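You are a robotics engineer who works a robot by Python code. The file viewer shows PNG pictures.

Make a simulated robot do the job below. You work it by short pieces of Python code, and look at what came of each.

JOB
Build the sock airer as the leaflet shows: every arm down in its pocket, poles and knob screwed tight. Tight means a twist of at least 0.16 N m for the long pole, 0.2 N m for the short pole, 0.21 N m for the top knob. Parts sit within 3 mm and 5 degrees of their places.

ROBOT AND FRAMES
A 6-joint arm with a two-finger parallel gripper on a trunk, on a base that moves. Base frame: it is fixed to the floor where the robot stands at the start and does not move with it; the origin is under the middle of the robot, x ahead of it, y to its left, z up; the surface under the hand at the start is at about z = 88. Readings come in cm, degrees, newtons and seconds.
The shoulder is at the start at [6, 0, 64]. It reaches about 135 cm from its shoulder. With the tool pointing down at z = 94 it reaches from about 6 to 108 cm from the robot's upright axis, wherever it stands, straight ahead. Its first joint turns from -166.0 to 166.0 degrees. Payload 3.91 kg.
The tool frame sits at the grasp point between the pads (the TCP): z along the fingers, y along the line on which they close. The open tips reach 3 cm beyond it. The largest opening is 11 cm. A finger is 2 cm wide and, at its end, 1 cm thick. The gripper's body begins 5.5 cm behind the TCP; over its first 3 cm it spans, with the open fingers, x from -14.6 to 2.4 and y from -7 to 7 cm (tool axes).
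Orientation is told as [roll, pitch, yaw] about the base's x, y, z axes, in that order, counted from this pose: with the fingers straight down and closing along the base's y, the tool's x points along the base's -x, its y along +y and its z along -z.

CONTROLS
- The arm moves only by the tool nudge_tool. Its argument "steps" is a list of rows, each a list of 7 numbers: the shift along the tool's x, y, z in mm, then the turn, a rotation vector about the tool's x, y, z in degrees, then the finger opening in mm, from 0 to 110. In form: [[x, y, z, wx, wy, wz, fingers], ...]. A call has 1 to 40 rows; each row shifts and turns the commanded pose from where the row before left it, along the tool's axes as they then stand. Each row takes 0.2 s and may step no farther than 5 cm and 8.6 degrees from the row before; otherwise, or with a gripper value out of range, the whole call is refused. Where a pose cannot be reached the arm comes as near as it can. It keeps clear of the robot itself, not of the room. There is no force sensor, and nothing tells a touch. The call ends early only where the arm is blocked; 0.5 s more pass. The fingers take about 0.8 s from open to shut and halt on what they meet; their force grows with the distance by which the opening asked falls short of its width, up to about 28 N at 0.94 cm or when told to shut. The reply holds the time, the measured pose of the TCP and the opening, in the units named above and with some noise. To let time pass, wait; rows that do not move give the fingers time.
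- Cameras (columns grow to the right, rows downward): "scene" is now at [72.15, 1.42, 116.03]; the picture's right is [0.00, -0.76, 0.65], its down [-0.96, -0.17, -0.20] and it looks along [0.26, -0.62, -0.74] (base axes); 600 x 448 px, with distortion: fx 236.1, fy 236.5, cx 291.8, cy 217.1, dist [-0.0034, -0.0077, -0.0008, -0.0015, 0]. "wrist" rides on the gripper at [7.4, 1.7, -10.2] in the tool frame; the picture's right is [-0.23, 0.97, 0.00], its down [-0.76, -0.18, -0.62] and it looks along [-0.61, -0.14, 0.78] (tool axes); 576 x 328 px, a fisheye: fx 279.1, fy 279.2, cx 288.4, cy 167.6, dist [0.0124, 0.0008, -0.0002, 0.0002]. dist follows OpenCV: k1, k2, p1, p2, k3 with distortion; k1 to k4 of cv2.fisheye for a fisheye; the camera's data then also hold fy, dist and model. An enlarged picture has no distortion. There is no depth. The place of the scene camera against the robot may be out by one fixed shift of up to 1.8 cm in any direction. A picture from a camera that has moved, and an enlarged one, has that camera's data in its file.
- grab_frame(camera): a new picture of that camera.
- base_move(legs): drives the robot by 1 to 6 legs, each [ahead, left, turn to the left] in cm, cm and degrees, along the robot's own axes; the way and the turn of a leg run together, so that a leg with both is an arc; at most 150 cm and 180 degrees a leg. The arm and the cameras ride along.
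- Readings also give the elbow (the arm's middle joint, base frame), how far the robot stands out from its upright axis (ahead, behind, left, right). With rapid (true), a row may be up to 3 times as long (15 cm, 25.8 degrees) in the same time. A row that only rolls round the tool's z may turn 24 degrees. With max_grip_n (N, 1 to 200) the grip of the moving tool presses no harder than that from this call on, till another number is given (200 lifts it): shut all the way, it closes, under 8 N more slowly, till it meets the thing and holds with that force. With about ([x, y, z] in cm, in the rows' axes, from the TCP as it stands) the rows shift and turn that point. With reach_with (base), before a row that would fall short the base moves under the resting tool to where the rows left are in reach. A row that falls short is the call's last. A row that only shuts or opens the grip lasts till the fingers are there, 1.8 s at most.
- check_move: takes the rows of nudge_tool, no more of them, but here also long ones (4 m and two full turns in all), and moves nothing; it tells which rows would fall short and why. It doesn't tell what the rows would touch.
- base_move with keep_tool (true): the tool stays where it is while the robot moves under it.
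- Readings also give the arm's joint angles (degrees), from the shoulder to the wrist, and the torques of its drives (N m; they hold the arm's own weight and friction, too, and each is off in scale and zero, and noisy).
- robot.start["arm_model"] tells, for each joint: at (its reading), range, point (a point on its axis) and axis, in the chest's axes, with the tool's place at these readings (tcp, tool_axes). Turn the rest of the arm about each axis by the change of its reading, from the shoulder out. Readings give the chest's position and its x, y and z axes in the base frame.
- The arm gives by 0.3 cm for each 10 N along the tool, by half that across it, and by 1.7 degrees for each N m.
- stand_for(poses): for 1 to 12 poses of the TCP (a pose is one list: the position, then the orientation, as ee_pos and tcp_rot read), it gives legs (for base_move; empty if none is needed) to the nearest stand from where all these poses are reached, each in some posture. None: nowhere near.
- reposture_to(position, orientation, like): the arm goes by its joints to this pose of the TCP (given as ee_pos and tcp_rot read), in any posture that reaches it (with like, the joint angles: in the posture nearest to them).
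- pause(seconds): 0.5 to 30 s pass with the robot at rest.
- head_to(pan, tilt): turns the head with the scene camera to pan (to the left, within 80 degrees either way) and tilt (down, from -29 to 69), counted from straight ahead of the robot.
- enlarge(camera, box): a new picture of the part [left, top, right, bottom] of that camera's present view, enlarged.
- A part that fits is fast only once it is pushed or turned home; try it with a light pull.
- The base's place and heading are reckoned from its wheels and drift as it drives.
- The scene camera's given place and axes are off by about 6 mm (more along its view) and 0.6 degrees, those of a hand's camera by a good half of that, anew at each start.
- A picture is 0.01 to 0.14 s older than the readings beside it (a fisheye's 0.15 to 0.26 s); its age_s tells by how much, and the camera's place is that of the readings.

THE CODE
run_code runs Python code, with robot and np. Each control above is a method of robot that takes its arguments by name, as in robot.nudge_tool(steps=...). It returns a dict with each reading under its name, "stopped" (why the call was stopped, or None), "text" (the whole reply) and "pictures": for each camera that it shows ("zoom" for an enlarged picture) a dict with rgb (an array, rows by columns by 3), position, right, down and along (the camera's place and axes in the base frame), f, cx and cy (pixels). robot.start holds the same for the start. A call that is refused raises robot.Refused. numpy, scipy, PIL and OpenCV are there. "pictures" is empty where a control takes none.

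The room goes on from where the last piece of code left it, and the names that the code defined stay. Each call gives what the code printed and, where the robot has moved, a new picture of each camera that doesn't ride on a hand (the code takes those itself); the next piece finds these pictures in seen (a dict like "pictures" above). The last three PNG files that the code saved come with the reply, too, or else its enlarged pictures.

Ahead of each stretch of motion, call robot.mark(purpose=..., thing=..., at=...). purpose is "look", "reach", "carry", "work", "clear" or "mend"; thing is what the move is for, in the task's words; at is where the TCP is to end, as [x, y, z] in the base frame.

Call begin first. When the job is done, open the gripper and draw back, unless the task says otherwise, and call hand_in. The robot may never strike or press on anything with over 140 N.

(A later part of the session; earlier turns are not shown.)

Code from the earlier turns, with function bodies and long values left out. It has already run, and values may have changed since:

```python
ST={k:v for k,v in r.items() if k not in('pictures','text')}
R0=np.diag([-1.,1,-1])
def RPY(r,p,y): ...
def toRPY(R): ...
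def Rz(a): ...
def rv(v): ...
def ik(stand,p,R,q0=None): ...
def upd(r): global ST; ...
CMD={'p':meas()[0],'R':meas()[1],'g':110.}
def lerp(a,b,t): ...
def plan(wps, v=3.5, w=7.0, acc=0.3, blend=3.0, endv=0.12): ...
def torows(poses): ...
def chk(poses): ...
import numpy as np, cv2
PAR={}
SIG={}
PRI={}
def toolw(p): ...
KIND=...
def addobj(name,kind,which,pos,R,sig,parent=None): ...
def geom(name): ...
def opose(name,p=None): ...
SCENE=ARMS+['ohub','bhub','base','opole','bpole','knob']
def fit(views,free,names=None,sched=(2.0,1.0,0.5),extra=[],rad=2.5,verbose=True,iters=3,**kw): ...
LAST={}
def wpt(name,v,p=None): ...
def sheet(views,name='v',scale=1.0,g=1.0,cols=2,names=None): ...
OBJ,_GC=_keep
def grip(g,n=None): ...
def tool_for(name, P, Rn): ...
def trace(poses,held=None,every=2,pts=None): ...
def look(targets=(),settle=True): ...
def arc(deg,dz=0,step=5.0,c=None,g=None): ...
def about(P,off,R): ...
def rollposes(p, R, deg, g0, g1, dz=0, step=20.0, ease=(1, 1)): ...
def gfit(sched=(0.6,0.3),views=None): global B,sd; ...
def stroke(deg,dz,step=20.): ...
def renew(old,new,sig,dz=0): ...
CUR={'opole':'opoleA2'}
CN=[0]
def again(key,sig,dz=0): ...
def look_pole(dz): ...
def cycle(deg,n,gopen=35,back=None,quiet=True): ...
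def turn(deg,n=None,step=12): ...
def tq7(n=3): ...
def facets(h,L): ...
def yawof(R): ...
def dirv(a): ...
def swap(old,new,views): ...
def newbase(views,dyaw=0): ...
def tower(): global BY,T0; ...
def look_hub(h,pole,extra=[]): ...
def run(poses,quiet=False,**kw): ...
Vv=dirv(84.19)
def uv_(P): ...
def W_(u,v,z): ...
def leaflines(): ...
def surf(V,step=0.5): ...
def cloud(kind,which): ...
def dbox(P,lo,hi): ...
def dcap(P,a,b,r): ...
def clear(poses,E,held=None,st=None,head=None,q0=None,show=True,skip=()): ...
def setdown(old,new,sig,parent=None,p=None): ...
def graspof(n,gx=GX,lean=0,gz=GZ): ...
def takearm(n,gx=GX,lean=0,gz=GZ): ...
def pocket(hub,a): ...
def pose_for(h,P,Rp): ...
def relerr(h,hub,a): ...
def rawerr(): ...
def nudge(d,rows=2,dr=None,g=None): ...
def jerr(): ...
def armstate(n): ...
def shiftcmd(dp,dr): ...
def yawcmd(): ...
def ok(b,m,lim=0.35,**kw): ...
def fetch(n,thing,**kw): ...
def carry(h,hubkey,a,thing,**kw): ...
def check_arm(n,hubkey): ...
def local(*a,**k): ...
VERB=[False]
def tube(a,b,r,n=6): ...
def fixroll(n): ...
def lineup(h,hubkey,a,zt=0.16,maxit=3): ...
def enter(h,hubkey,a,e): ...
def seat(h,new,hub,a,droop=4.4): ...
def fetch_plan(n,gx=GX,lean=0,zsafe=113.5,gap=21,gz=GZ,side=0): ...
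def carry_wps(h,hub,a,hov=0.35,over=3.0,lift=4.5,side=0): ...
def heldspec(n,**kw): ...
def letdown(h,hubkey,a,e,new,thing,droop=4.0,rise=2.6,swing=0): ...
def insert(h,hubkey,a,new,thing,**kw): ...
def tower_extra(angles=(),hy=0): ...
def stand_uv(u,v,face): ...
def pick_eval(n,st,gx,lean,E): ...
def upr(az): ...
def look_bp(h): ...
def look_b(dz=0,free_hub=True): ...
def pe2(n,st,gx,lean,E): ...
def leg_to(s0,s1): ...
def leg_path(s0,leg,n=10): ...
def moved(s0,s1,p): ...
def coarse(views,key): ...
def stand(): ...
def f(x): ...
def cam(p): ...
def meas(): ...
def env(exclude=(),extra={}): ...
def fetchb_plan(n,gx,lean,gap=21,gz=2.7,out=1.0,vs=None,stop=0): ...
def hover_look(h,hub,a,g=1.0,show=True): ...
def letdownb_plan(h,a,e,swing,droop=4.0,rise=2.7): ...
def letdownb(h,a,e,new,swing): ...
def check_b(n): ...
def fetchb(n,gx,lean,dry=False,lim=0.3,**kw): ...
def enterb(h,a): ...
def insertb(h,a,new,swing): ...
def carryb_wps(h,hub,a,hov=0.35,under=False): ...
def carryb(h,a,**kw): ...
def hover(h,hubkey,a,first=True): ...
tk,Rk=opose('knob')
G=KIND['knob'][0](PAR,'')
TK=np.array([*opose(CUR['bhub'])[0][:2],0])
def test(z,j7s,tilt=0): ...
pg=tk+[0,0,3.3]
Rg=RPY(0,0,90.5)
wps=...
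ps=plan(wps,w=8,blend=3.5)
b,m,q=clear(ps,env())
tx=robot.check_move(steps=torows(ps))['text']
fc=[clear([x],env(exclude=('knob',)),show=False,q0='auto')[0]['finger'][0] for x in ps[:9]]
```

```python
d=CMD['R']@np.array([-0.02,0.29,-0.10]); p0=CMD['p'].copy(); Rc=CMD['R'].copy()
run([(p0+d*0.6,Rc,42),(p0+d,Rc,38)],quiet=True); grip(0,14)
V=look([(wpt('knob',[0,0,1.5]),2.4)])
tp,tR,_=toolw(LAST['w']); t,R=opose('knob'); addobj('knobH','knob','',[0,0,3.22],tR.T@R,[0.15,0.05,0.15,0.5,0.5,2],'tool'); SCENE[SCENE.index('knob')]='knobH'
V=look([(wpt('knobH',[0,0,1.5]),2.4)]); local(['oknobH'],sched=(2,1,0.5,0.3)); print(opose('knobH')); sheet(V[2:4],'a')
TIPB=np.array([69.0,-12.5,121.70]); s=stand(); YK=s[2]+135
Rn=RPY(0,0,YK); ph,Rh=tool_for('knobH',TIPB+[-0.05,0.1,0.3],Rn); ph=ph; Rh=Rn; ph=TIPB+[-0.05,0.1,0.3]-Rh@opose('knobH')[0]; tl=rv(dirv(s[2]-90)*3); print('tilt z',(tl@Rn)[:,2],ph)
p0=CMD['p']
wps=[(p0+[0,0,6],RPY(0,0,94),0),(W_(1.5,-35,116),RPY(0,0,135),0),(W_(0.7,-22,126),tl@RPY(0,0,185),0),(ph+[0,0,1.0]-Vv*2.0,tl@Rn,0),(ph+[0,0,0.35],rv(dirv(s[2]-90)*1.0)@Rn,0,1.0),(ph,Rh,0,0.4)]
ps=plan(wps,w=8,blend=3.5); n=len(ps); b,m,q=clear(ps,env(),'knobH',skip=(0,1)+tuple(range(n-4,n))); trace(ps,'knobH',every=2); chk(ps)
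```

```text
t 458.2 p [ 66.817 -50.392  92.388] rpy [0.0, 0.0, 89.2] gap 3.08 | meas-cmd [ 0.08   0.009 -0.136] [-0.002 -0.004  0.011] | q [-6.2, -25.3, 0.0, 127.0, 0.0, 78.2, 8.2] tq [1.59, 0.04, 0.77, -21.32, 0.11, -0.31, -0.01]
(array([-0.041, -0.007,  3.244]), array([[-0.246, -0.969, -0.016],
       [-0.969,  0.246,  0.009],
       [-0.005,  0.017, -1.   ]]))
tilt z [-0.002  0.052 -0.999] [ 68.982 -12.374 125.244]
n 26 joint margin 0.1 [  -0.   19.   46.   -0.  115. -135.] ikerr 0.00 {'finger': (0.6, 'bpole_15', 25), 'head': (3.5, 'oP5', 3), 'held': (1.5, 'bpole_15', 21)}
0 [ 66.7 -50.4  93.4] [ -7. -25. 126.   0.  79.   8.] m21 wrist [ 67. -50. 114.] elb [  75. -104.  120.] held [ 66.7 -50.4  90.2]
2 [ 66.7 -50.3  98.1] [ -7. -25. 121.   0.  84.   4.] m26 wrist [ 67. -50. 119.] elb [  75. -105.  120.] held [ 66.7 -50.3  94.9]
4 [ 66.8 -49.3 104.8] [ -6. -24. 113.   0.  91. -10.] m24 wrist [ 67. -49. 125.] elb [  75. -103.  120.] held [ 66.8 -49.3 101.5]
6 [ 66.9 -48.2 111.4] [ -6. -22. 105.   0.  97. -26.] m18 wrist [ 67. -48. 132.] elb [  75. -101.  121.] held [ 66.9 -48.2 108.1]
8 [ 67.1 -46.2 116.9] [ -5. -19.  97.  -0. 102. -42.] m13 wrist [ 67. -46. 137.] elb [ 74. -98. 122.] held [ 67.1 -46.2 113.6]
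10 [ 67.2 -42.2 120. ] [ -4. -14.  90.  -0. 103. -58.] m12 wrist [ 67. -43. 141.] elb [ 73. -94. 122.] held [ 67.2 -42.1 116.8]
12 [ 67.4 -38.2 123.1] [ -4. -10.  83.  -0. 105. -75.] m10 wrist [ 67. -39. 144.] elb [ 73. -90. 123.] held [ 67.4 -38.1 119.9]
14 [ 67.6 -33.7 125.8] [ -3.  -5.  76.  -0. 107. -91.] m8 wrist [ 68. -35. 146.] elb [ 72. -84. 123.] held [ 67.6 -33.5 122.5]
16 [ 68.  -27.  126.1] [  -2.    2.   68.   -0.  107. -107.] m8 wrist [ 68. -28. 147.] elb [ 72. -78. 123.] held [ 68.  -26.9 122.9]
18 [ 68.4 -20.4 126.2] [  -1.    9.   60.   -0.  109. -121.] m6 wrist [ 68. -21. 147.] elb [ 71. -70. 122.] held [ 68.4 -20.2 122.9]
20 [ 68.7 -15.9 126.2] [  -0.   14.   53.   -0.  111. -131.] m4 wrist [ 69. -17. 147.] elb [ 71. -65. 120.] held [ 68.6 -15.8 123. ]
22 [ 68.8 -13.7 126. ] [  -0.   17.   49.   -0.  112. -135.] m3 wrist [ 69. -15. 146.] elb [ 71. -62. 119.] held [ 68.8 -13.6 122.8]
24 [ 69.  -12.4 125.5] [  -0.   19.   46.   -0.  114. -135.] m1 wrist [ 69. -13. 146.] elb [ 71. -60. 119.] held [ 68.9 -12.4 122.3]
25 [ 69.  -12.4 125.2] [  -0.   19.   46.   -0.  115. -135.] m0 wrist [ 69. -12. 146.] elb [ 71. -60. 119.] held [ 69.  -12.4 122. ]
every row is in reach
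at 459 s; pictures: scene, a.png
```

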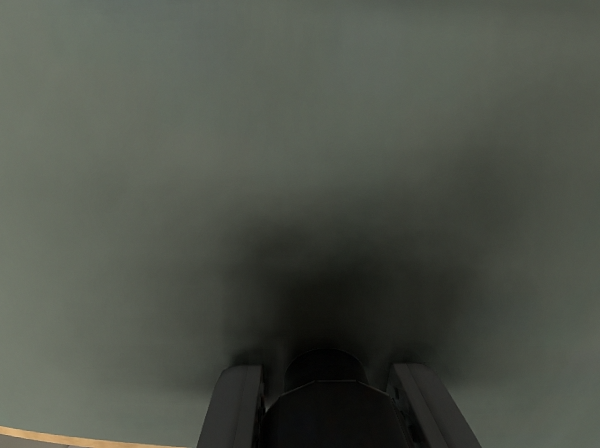

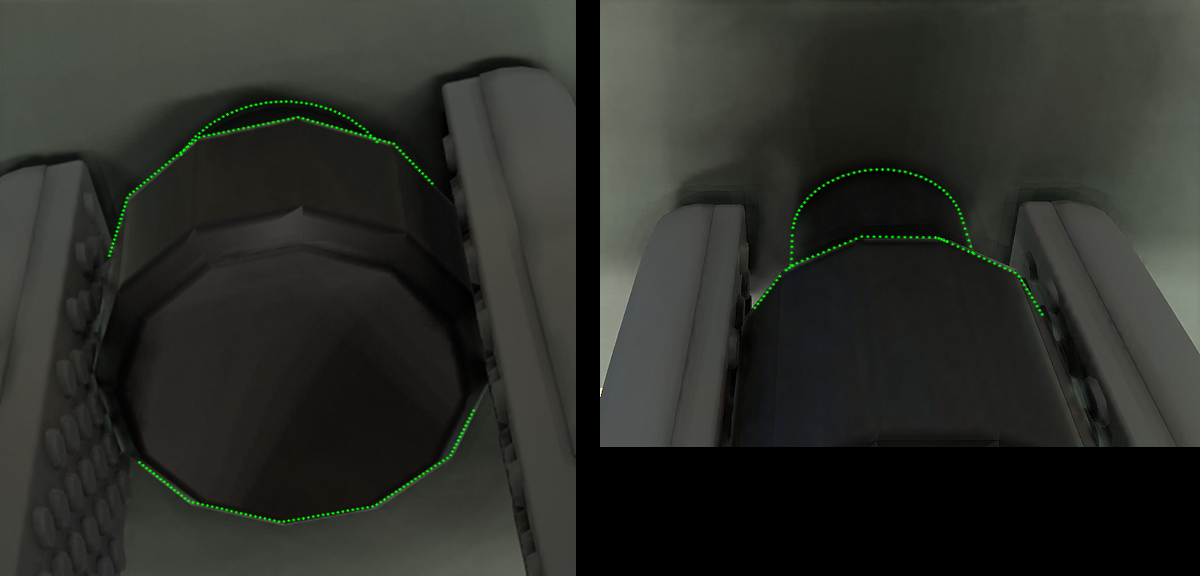

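```python
Rh=rv(dirv(s[2]-90)*0.6)@Rn; ph=TIPB+[-0.05,0.1,0.3]-Rh@opose('knobH')[0]
wps[-2:]=[(ph+[0,0,0.4],rv(dirv(s[2]-90)*1.4)@Rn,0,1.0),(ph,Rh,0,0.4)]
ps=plan(wps,w=8,blend=3.5); n=len(ps); b,m,q=clear(ps,env(),'knobH',skip=(0,1)+tuple(range(n-4,n)))
robot.mark(purpose='carry',thing='top knob',at=list(map(float,ph)))
def look_k(h):
    hub=CUR['bhub']; t=opose(hub)[0]
    upd(robot.pause(seconds=0.5)); LAST['tset']=ST['t']
    return look([(t+[0,0,3],4.6),(t+[0,0,4.6],2.2),(wpt(CUR['ohub'],[0,0,2]),7),(wpt(CUR['base'],[0,0,1]),7.5,'s')])
if ok(b,m) and run(ps):
    V=look_k('knobH'); hub=CUR['bhub']; bp=again('bpole',[0.05,0.05,0.03,0.2,0.2,0]); V=look_k('knobH') if False else V; swap([x for x in V[0]['objs'] if x.startswith('bpole')][0],bp,V)
    PRI['o'+hub][:]=PAR['o'+hub]; SIG['o'+hub][:]=[0.1,0.1,0.05,0.5,0.5,1.0]
    VERB[0]=True; local(['oknobH','o'+hub,'o'+bp],sched=(3,2,1,0.5,0.3)); VERB[0]=False; rawerr()
    t,R=opose('knobH',LAST['w']); tip=wpt(bp,[0,0,PAR['Lb'][0]+PAR['pole'][3]]); print('knob-tip',t-tip,'knob-hubaxis',t-wpt(hub,[0,0,4.18]),R[:,2])
    sheet(V[:6],'a',cols=3,g=0.7)
```

```text
n 26 joint margin 0.9 [  -0.   19.   47.   -0.  114. -135.] ikerr 0.00 {'finger': (0.6, 'bpole_15', 25), 'head': (3.5, 'oP5', 3), 'held': (1.5, 'bpole_15', 21)}
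t 464.4 p [ 69.119 -12.518 125.317] rpy [-0.6, 0.5, -133.7] gap 3.06 | meas-cmd [ 0.135 -0.11   0.073] [0.172 0.075 0.103] | q [0.2, 17.8, 0.0, 47.4, 0.1, 113.8, -135.2] tq [0.46, -40.4, -0.38, -17.34, -0.13, -0.19, 0.17]
local: n 5016 med 0.68 | tool [ 69.077 -12.418 125.359] [  -0.376    0.416 -132.438] | -cmd [ 0.093 -0.009  0.115] [-0.039 -0.031  0.052] | corr [ 0.009  0.069  0.098 -0.198 -0.093 -0.025] sd [0.005 0.006 0.008 0.02  0.015 0.01 ] hd [ 0.042 18.088]
   oknobH [-0.128  0.008  3.257 -0.287 -1.478 -0.067] sd [0.003 0.003 0.002 0.108 0.101 0.35 ]
   obhub_1 [ 68.969 -12.489 117.519  -0.054   0.666   0.171] sd [0.004 0.004 0.006 0.028 0.028 0.013]
   obpole_16 [ 69.042 -12.463 107.978  -0.007   0.001   0.   ] sd [0.011 0.01  0.029 0.2   0.2   0.   ]
raw err [ 0.093 -0.009  0.115] [-0.04  -0.031  0.052]
knob-tip [-0.07  -0.024  0.396] knob-hubaxis [ 0.031 -0.009  0.403] [0.013 0.012 1.   ]
at 465 s; pictures: scene, a.png
```

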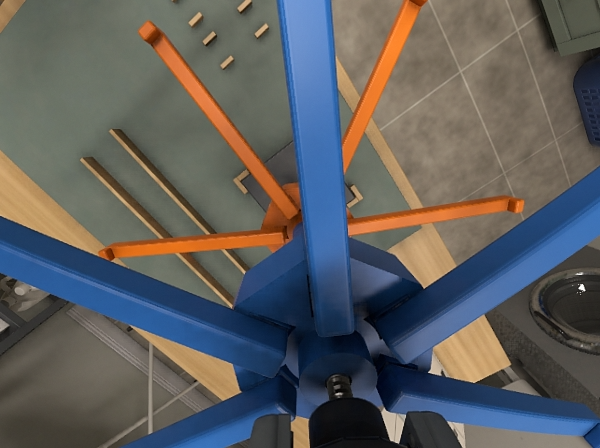

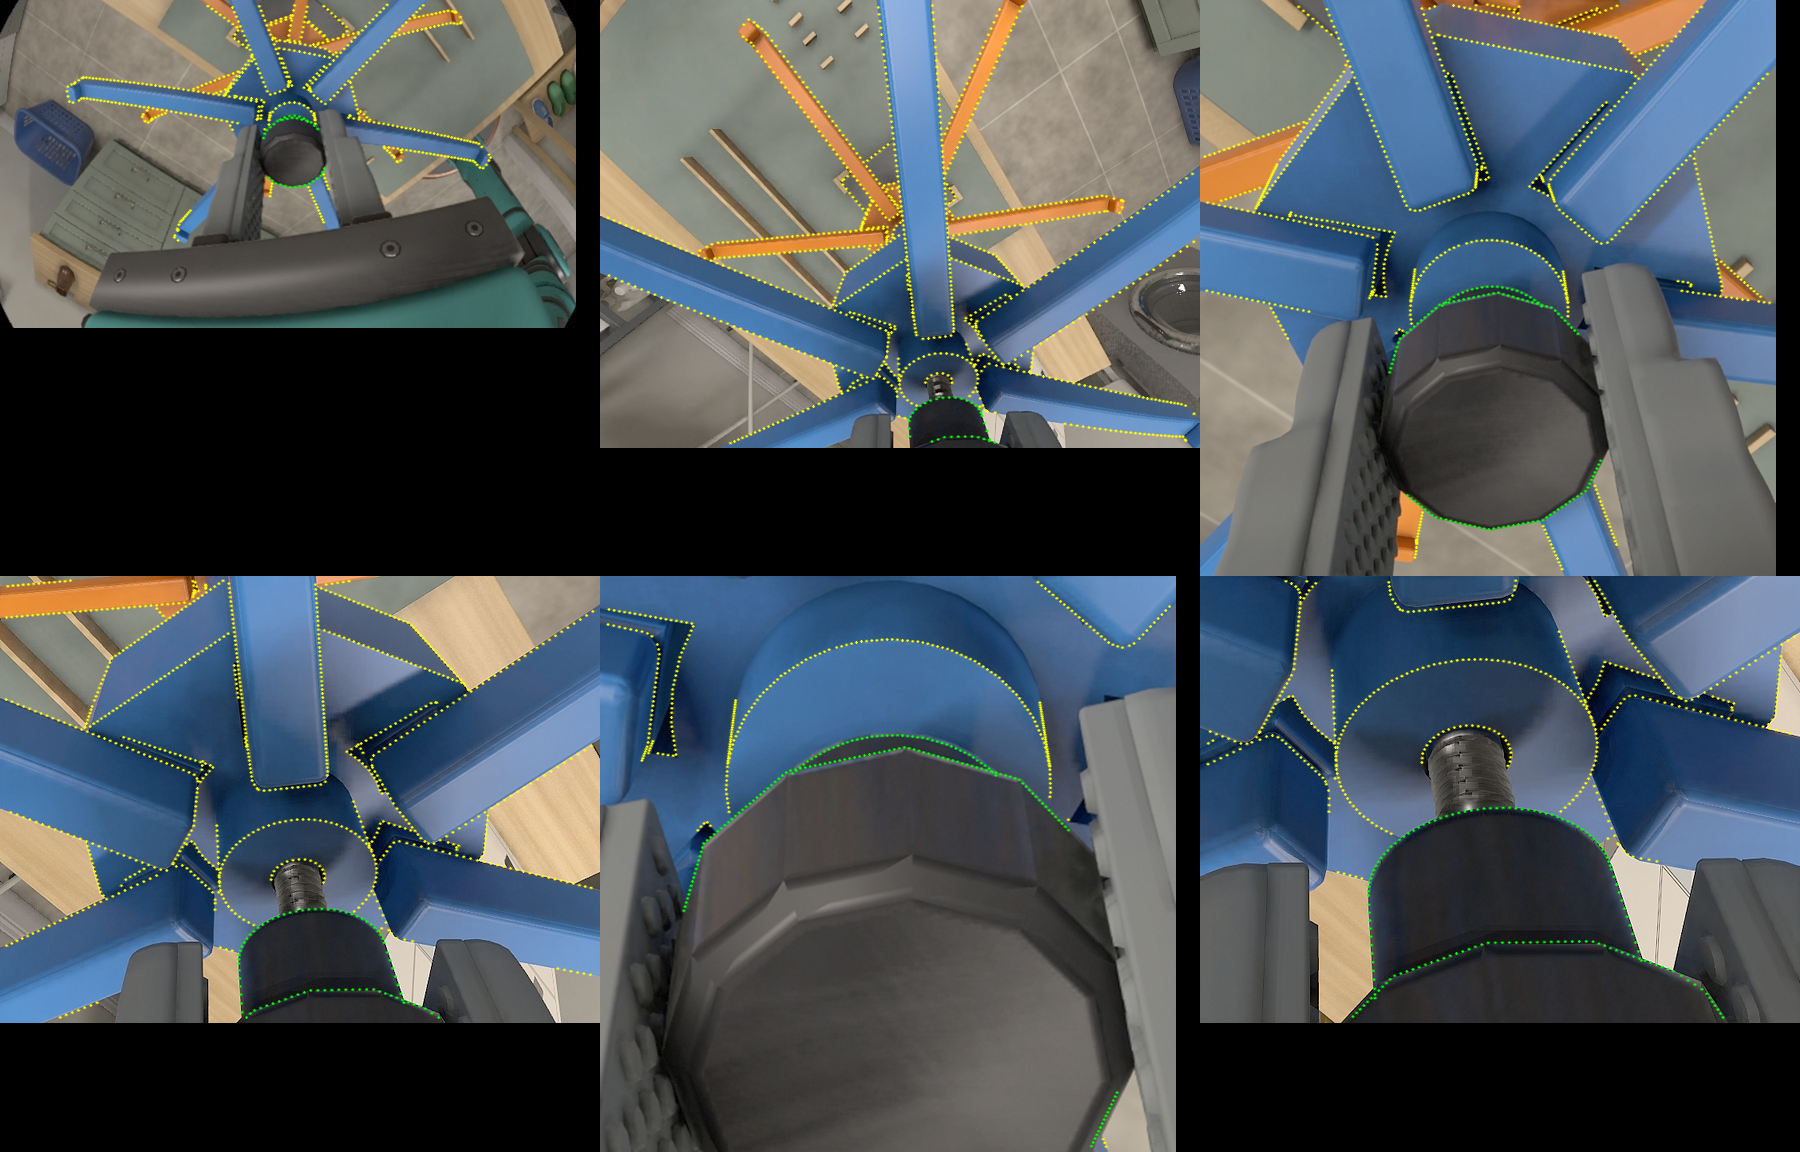

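```python
tk_=opose('knobH')[0].copy(); tk_[0]=-0.10
Pk=CMD['p']+CMD['R']@tk_; R0c=CMD['R'].copy(); ps=[]
for f,dz in((0.4,-0.1),(0.8,-0.3),(1,-0.52),(1,-0.72),(1,-0.85)):
    Rf=lerp((Pk,R0c,0),(Pk,Rn,0),f)[1]; ps.append((Pk+np.array([0.0,0.02,0])*f+[0,0,dz]-Rf@tk_,Rf,0))
robot.mark(purpose='carry',thing='top knob',at=list(map(float,ps[-1][0])))
def meas_k(h,free=True):
    V=look_k(h); hub=CUR['bhub']; PRI['o'+hub][:]=PAR['o'+hub]; PRI['o'+h][:]=PAR['o'+h]
    local(['o'+h,'o'+hub],sched=(2,1,0.5,0.3)); rawerr(); t,R=opose(h,LAST['w']); th,Rh=opose(hub)
    print('knob rel boss top',Rh.T@(t-th)-[0,0,PAR['hub'][2]+PAR['hub'][4]],R[:,2],'yaw %.1f'%yawof(R),'hub',th,toRPY(Rh@R0),PAR['o'+h]); return V
if run(ps):
    V=meas_k('knobH'); sheet([V[4],V[5]],'a',g=0.7)
```

```text
t 466.2 p [ 69.106 -12.389 124.677] rpy [0.0, 0.0, -133.7] gap 3.06 | meas-cmd [ 0.124 -0.034  0.284] [-0.002 -0.004  0.1  ] | q [0.2, 17.7, 0.0, 48.4, 0.0, 113.7, -135.2] tq [0.21, -37.54, -0.51, -15.26, -0.02, 0.48, 0.13]
  fit med 0.70
raw err [0.077 0.009 0.276] [-0.252 -0.052  0.054]
knob rel boss top [ 0.012 -0.019  0.482] [0.011 0.029 1.   ] yaw 152.8 hub [ 68.97  -12.476 117.508] [-0.175  0.059 54.369] [-0.132  0.016  3.273 -0.416 -1.554 -0.359]
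at 467 s; pictures: scene, a.png
```

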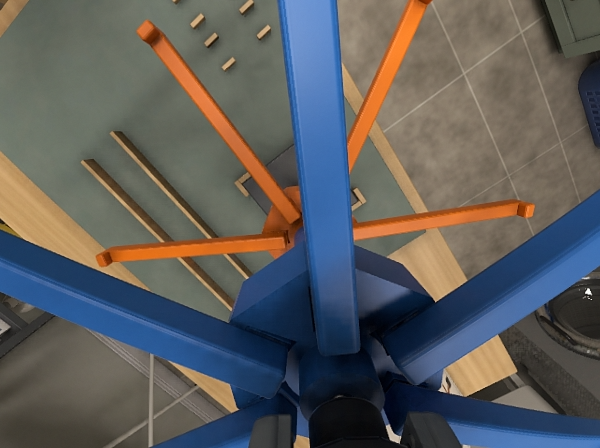

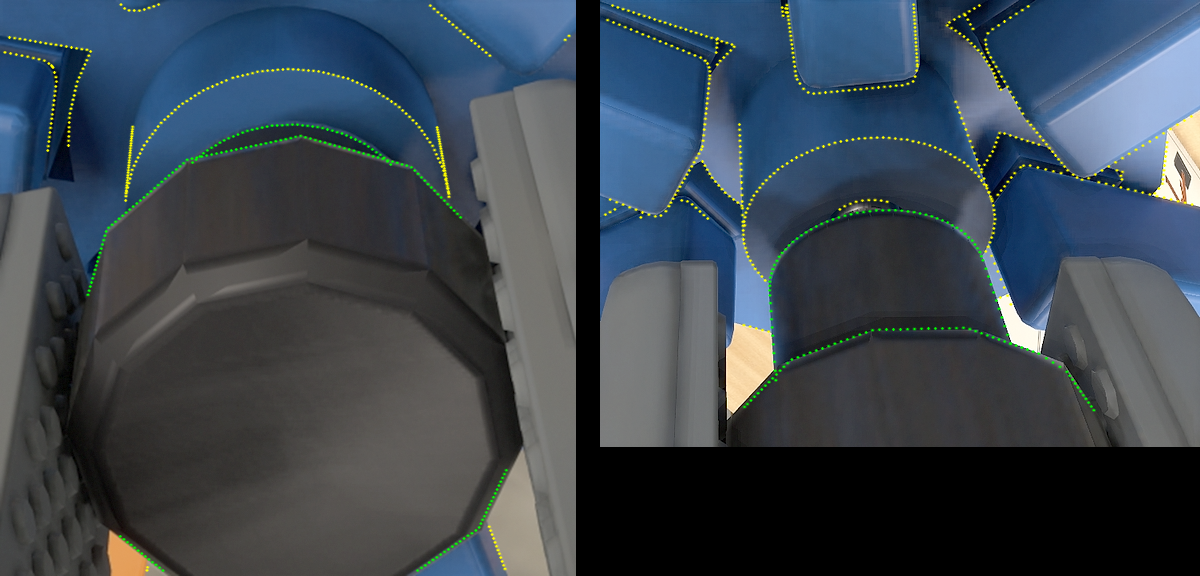

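```python
robot.mark(purpose='work',thing='top knob',at=list(map(float,CMD['p'])))
off=np.array([-0.06,0,0]); Pc=CMD['p']+CMD['R']@off
ps=[(Pc+[0,0,p[2]-CMD['p'][2]]-R@off,R,0) for p,R,g in rollposes(CMD['p'],CMD['R'],270,0,0,dz=0.06,step=16)]
tx=robot.check_move(steps=torows(ps))['text']; print(tx)
if 'every row' in tx and run(ps):
    V=meas_k('knobH'); sheet([V[0],V[1],V[4],V[5]],'a',g=0.7)
```

```text
every row is in reach
t 471.4 p [ 68.968 -12.482 124.587] rpy [0.2, 0.3, -43.8] gap 3.06 | meas-cmd [ 0.071 -0.124  0.254] [ 0.348  0.082 -0.001] | q [0.1, 17.5, 0.0, 48.8, 0.2, 113.3, 135.0] tq [2.45, -42.2, 0.52, -17.12, -0.19, 0.12, 0.28]
  fit med 0.71
raw err [ 0.049 -0.04   0.251] [-0.057  0.09  -0.013]
knob rel boss top [ 0.052 -0.059  0.4  ] [-0.022  0.023  0.999] yaw -117.5 hub [ 68.965 -12.483 117.497] [ 0.312 -0.012 54.348] [-0.146  0.016  3.281 -0.004 -1.888 -0.14 ]
at 473 s; pictures: scene, a.png
```

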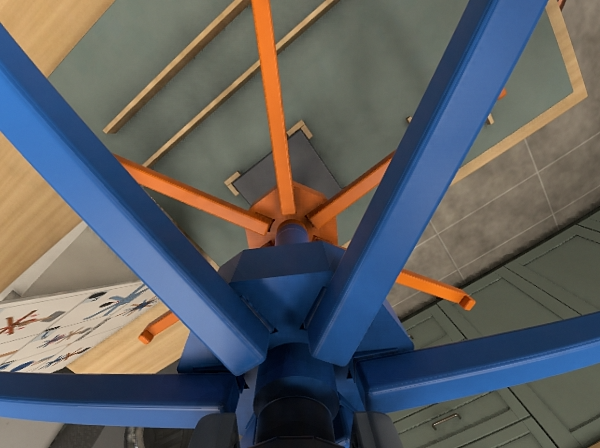

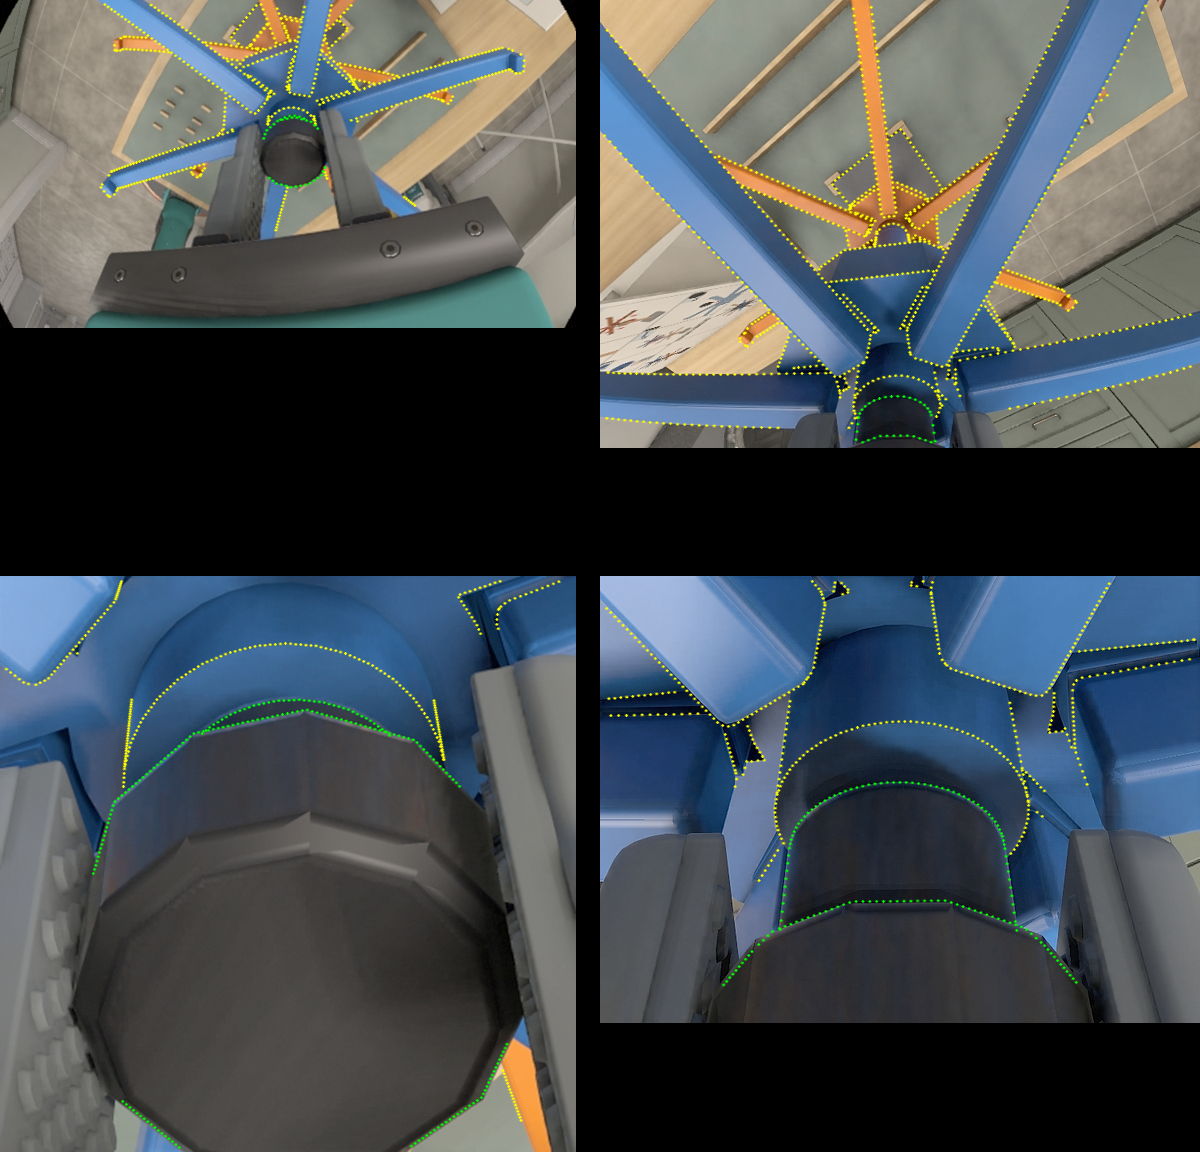

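```python
PK=np.array([68.935,-12.445,124.62])
def cyclek(deg,n,back=None,step=21):
    back=back or deg; p0=CMD['p'].copy(); R0c=CMD['R'].copy()
    ps=[(p0+[0,0,0.05],R0c,39)]+rollposes(p0,R0c,-back,39,39,step=23); k=len(ps)
    ps=[(p+(PK-p)*min(1,i/3),R,g) for i,(p,R,g) in enumerate(ps)]
    if not run(ps,quiet=True): return False
    ps=[(CMD['p'],CMD['R'],0)]+rollposes(CMD['p'],CMD['R'],deg,0,0,dz=0.125*deg/360,step=step)
    return run(ps,max_grip_n=n)
def meas_k2(dz):
    CN[0]+=1; old=CUR['knob']; CUR['knob']=renew(old,f'knob_{CN[0]}',[0.05,0.05,0.08,0.3,0.3,3],dz); h=CUR['knob']
    hub=CUR['bhub']; t=opose(hub)[0]; PRI['o'+hub][:]=PAR['o'+hub]
    V=look([(t+[0,0,3],4.6),(t+[0,0,4.4],2.2),(wpt(CUR['ohub'],[0,0,2]),7),(wpt(CUR['base'],[0,0,1]),7.5,'s')])
    local(['o'+h,'o'+hub],sched=(1.5,0.8,0.5,0.3)); rawerr(); t,R=opose(h); th,Rh=opose(hub); g=Rh.T@(t-th)-[0,0,PAR['hub'][2]+PAR['hub'][4]]
    print('knob rel boss top',g,'yaw %.1f'%yawof(R),'hub',th,toRPY(Rh@R0)); return V,g[2]
t,R=opose('knobH',LAST['w']); addobj('knobA','knob','',[69.0,-12.46,t[2]],Rz(yawof(R)),[0.05,0.05,0.08,0.3,0.3,3],None); SCENE[SCENE.index('knobH')]='knobA'; CUR['knob']='knobA'
gp=0.4
for i in range(3):
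    if gp<0.13 or not cyclek(270,14): break
    V,gp=meas_k2(-0.094)
    if ST['joint torques'][6]>0.36: break
sheet([V[4],V[5]],'a',g=0.7)
```

```text
t 480.8 p [ 69.171 -12.607 124.647] rpy [0.2, 0.3, -43.6] gap 3.08 | meas-cmd [ 0.236 -0.162  0.121] [0.348 0.083 0.199] | q [0.2, 17.3, 0.0, 48.9, 0.0, 113.3, 134.6] tq [1.42, -40.32, 0.96, -17.56, -0.2, 0.24, 0.09]
  fit med 0.71
raw err [ 0.166 -0.1    0.15 ] [-0.024  0.006  0.156]
knob rel boss top [ 0.051 -0.061  0.31 ] yaw -117.0 hub [ 68.952 -12.475 117.503] [ 0.333 -0.011 54.346]
t 490.0 p [ 68.999 -12.531 124.617] rpy [0.1, 0.1, -43.8] gap 3.04 | meas-cmd [ 0.064 -0.086  0.091] [ 0.139  0.002 -0.   ] | q [0.1, 17.4, 0.0, 48.7, 0.0, 113.4, 134.8] tq [0.33, -40.62, 0.12, -17.77, -0.17, 0.04, 0.04]
  fit med 0.71
raw err [ 0.12  -0.062  0.15 ] [-0.125 -0.036 -0.017]
knob rel boss top [ 0.054 -0.081  0.215] yaw -116.1 hub [ 68.94  -12.466 117.503] [ 0.33  -0.015 54.344]
t 499.9 p [ 69.    -12.551 124.537] rpy [0.0, 0.1, -43.9] gap 3.06 | meas-cmd [ 0.065 -0.106  0.011] [ 0.066  0.07  -0.1  ] | q [0.2, 17.4, 0.0, 49.0, 0.2, 113.3, 134.9] tq [1.24, -40.91, 0.11, -18.18, -0.21, 0.38, 0.24]
  fit med 0.71
raw err [ 0.093 -0.035  0.047] [-0.112  0.087 -0.027]
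knob rel boss top [ 0.058 -0.063  0.121] yaw -116.4 hub [ 68.956 -12.481 117.508] [ 0.366 -0.035 54.334]
at 501 s; pictures: scene, a.png
```

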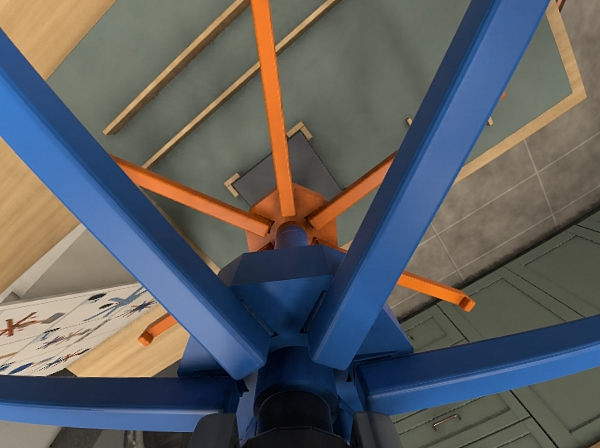

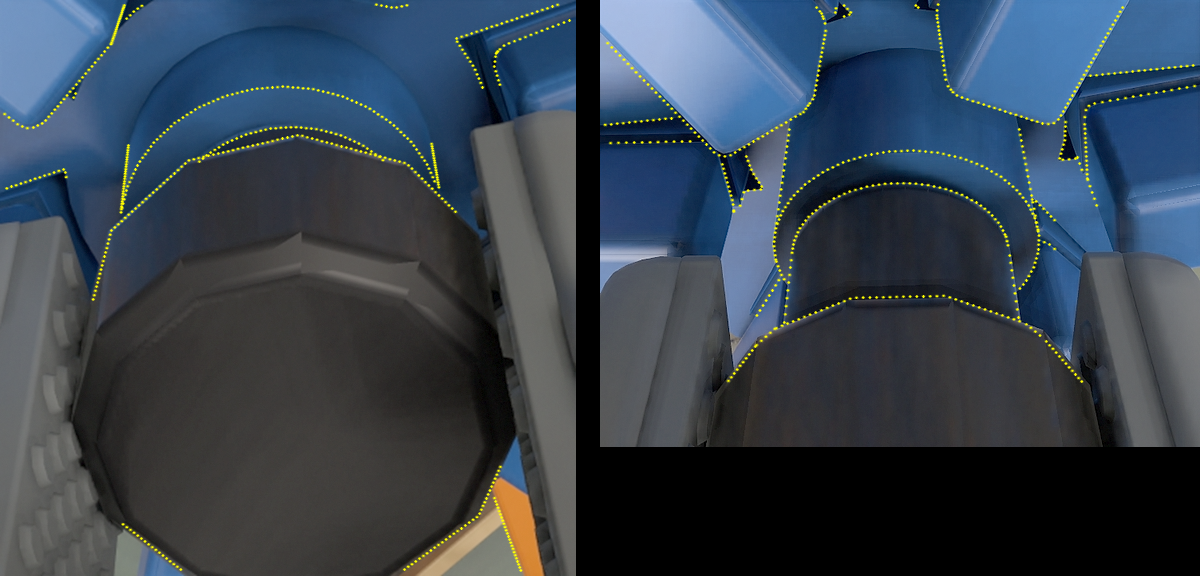

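```python
if cyclek(270,14):
    V,gp=meas_k2(-0.094); tq7(1)
    if gp>0.01 and ST['joint torques'][6]<0.33 and cyclek(90,20,back=210,step=14):
        tq7(1); V,gp=meas_k2(-0.03)
sheet([V[4],V[5]],'a',g=0.7)
```

```text
t 509.1 p [ 69.118 -12.478 124.577] rpy [0.0, 0.1, -43.6] gap 3.06 | meas-cmd [ 0.183 -0.033  0.051] [0.065 0.07  0.2  ] | q [0.2, 17.5, 0.0, 48.6, 0.1, 113.5, 134.7] tq [-0.62, -39.2, -0.27, -18.1, 0.29, -0.24, 0.18]
  fit med 0.75
raw err [ 0.138 -0.07   0.121] [-0.133  0.1    0.172]
knob rel boss top [ 0.059 -0.07   0.04 ] yaw -116.6 hub [ 68.937 -12.46  117.499] [ 0.323 -0.01  54.33 ]
tq7 [0.06, 0.11] mean 0.085 [134.7, 134.7]
t 517.0 p [ 69.099 -12.499 124.617] rpy [-0.2, -0.2, 76.2] gap 3.09 | meas-cmd [ 0.164 -0.054  0.028] [ 0.15  -0.242 -0.   ] | q [0.1, 17.4, 0.0, 48.7, -0.1, 113.4, 14.9] tq [-0.1, -42.3, 0.4, -17.8, -0.14, 0.33, 0.2]
tq7 [0.2, 0.22] mean 0.210 [14.9, 15.0]
  fit med 0.71
raw err [0.109 0.002 0.138] [ 0.043 -0.205 -0.007]
knob rel boss top [ 0.044 -0.07   0.   ] yaw -116.3 hub [ 68.964 -12.488 117.535] [-0.006  0.085 54.341]
at 518 s; pictures: scene, a.png
```

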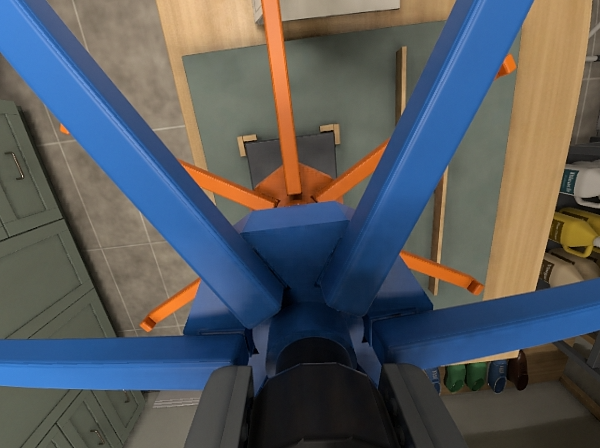

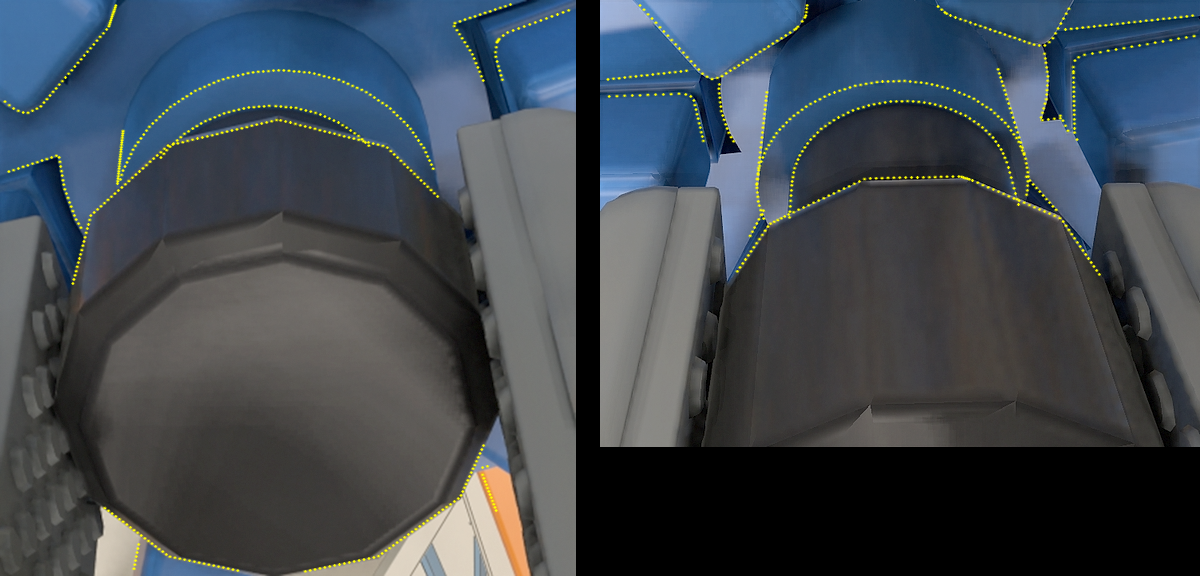

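```python
def hold(n=1):
    v=[ST['joint torques'][6]]
    for i in range(n): upd(robot.pause(seconds=0.5)); v.append(ST['joint torques'][6])
    LAST['tset']=ST['t']; print('tq7',v,'j7',ST['joint angles'][6]); return np.mean(v)
for d in(30,):
    turn(d,step=9); tqm=hold(1)
V,gp=meas_k2(-0.005); tp,tR,_=toolw(LAST['w']); print('knob-tool yaw mod 30',(yawof(opose(CUR['knob'])[1])-toRPY(tR)[2])%30)
```

```text
j7 44.5 tq [1.33, -44.29, 0.14, -20.57, 0.0, -0.29, 0.26] gap 3.02 yaw lag 0.4
tq7 [0.26, 0.3] j7 44.6
  fit med 0.69
raw err [ 0.033 -0.084  0.141] [-0.034 -0.186  0.569]
knob rel boss top [ 0.043 -0.065 -0.013] yaw -110.1 hub [ 68.941 -12.49  117.531] [ 0.028  0.07  53.645]
knob-tool yaw mod 30 21.833237696269435
at 521 s; pictures: scene, 1412_zoom.png, 1413_zoom.png, 1414_zoom.png
```

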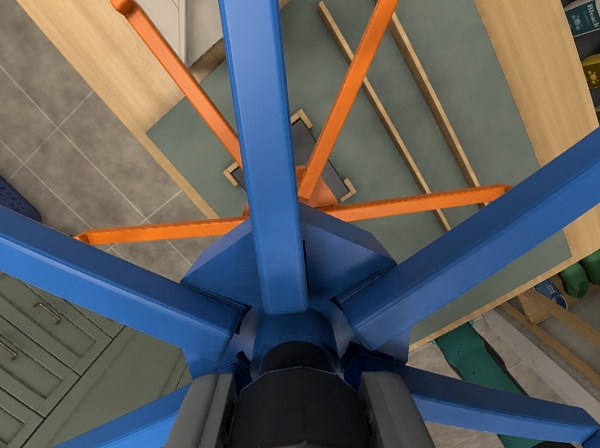

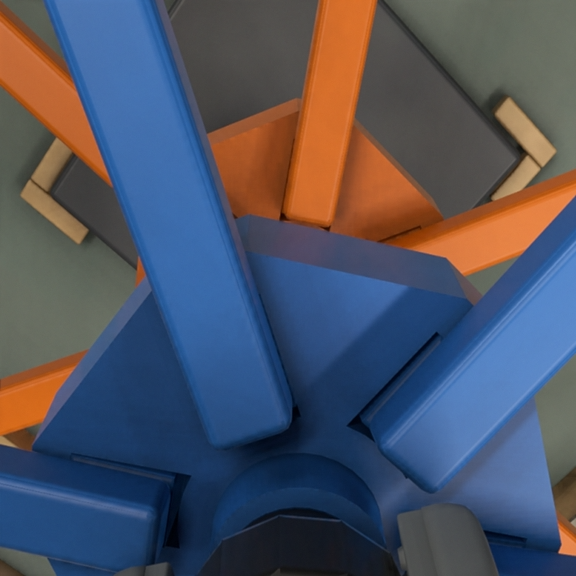

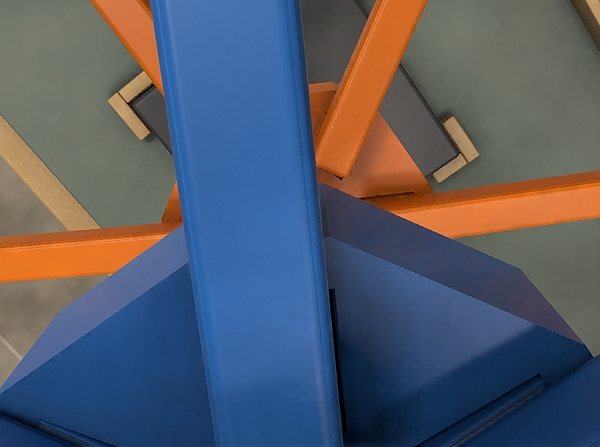

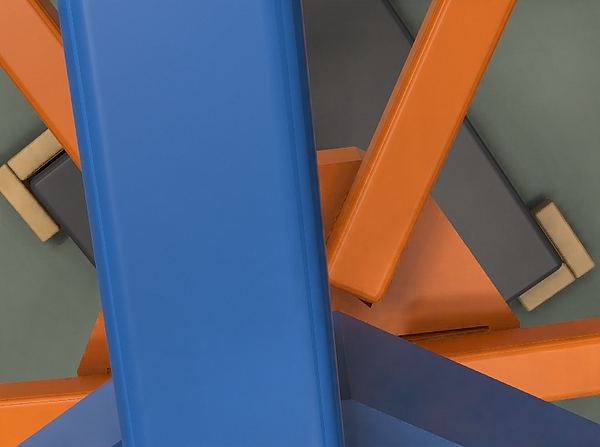

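```python
Vb=V
turn(20,n=27,step=7); tqm=hold(2)
V,gp=meas_k2(0); tp,tR,_=toolw(LAST['w']); print('knob-tool yaw mod 30',(yawof(opose(CUR['knob'])[1])-toRPY(tR)[2])%30)
oh=CUR['ohub']; PRI['o'+oh][:]=PAR['o'+oh]; local(['o'+oh]); print('ohub',toRPY(opose(oh)[1]@R0))
sheet([Vb[4],Vb[5],V[4],V[5]],'a',g=0.6)
```

```text
j7 63.9 tq [3.12, -44.16, -0.3, -19.26, -0.85, 0.15, 0.62] gap 3.06 yaw lag 0.9
tq7 [0.62, 0.46, 0.39] j7 64.6
  fit med 1.03
raw err [ 0.029 -0.06   0.149] [-0.13  -0.067  0.863]
knob rel boss top [ 0.043 -0.084 -0.055] yaw -109.4 hub [ 68.935 -12.443 117.574] [ 0.125 -0.012 54.017]
knob-tool yaw mod 30 12.226931925707134
  fit med 0.95
ohub [ 0.272 -0.157 24.326]
at 524 s; pictures: scene, a.png
```

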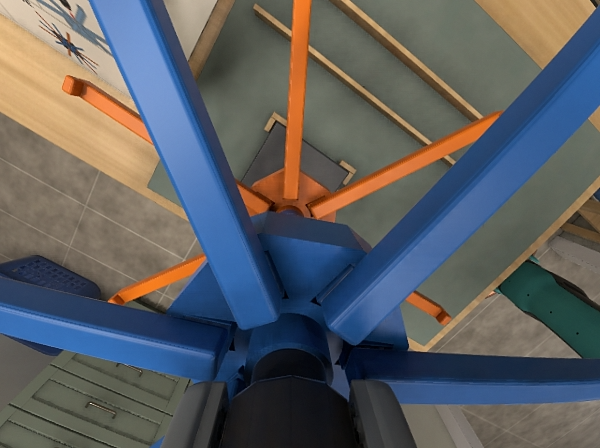

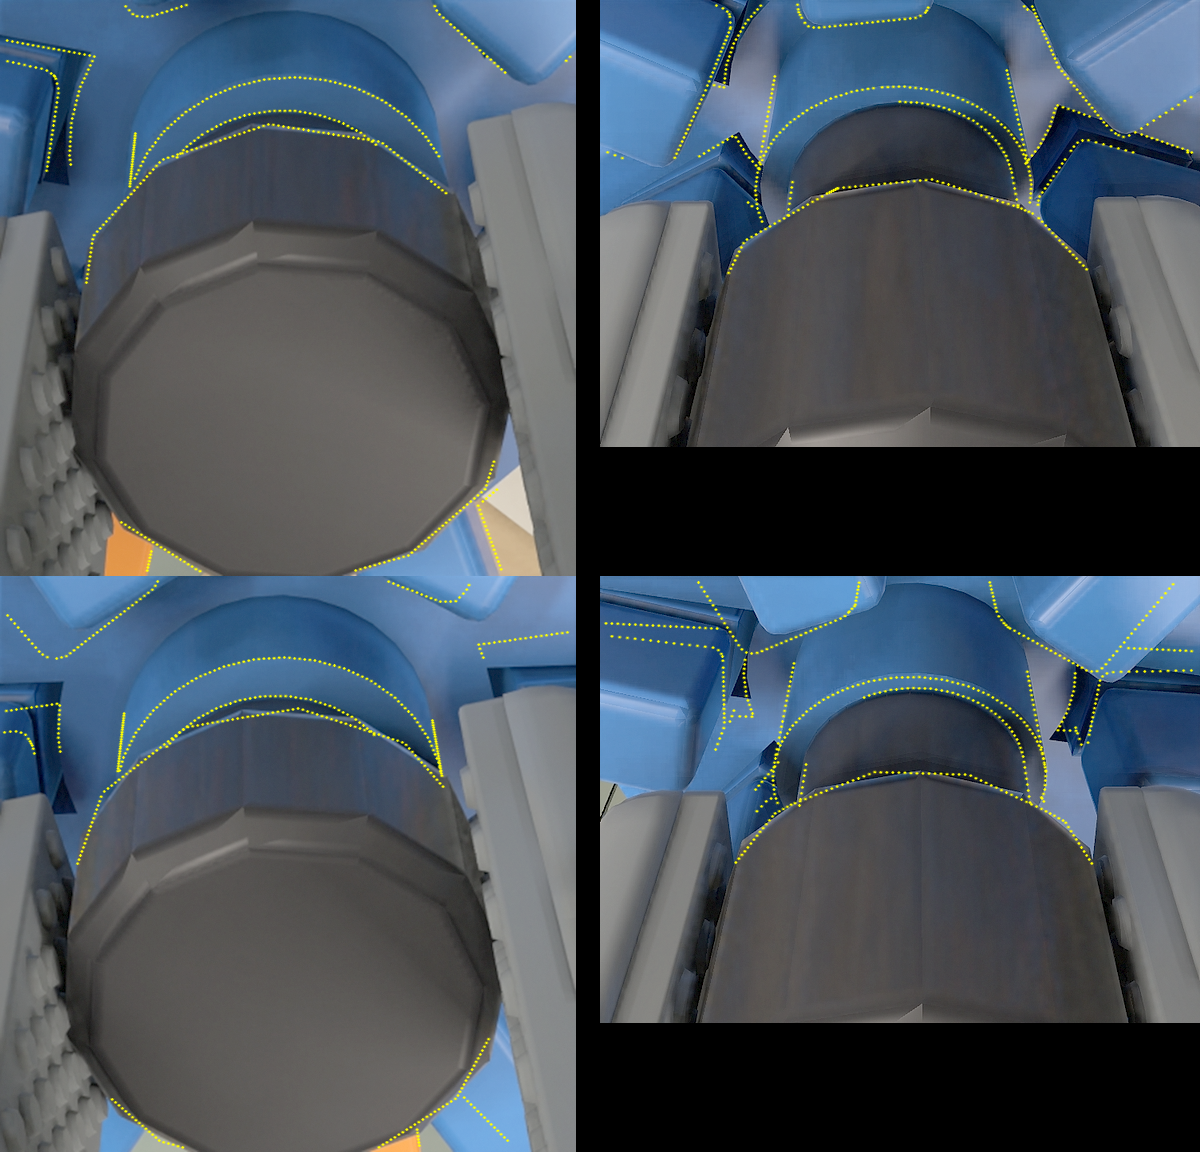

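```python
hub=CUR['bhub']; best=[]
pv=PAR['o'+hub].copy(); pv[:3]=[68.95,-12.48,117.53]; pv[3:5]=PRI['o'+hub][3:5]; SIG['o'+hub][:]=[0.1,0.1,0.05,0.4,0.4,10]
for dy in(-5,-8,-11,-14,-17):
    PAR['o'+hub][:]=pv; PAR['o'+hub][5]+=dy; PRI['o'+hub][:]=PAR['o'+hub]
    sd,B=fit(V[:4],['o'+hub],names=[hub]+[x for x in SCENE if OBJ[x]['parent']==hub],sched=(3,2,1,0.5),verbose=False); r=np.concatenate([b[1]() for b in B])
    print(dy,toRPY(opose(hub)[1]@R0),len(r),np.median(abs(r))); best.append((np.median(abs(r)),PAR['o'+hub].copy()))
PAR['o'+hub][:]=min(best,key=lambda x:x[0])[1]; PRI['o'+hub][:]=PAR['o'+hub]
k=CUR['knob']; PAR['o'+k][5]-=11; PRI['o'+k][:]=PAR['o'+k]
nb=newbase(V); SIG['o'+oh][:]=[0.08,0.08,0.06,0.5,0.5,3]
local(['o'+hub,'o'+oh,'o'+k],sched=(2,1,0.5,0.3)); print('bhub',opose(hub)[0],toRPY(opose(hub)[1]@R0),'ohub',toRPY(opose(oh)[1]@R0),'knob',yawof(opose(k)[1]))
sheet(V[:2]+V[4:6],'a',g=0.8)
```

```text
-5 [ 0.036  0.098 47.37 ] 1497 0.601554267185606
-8 [ 0.024  0.095 47.368] 1499 0.6035804902002313
-11 [-0.539 -0.299 43.493] 736 1.5087361194485491
-14 [-0.342 -0.489 40.192] 644 1.6336924142888405
-17 [-0.085  0.334 36.712] 586 1.5774954830027976
  fit med 0.68
bhub [ 68.98  -12.463 117.532] [ 0.116  0.106 46.962] ohub [ 0.375 -0.179 23.972] knob -122.69497660921482
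at 524 s; pictures: a.png
```

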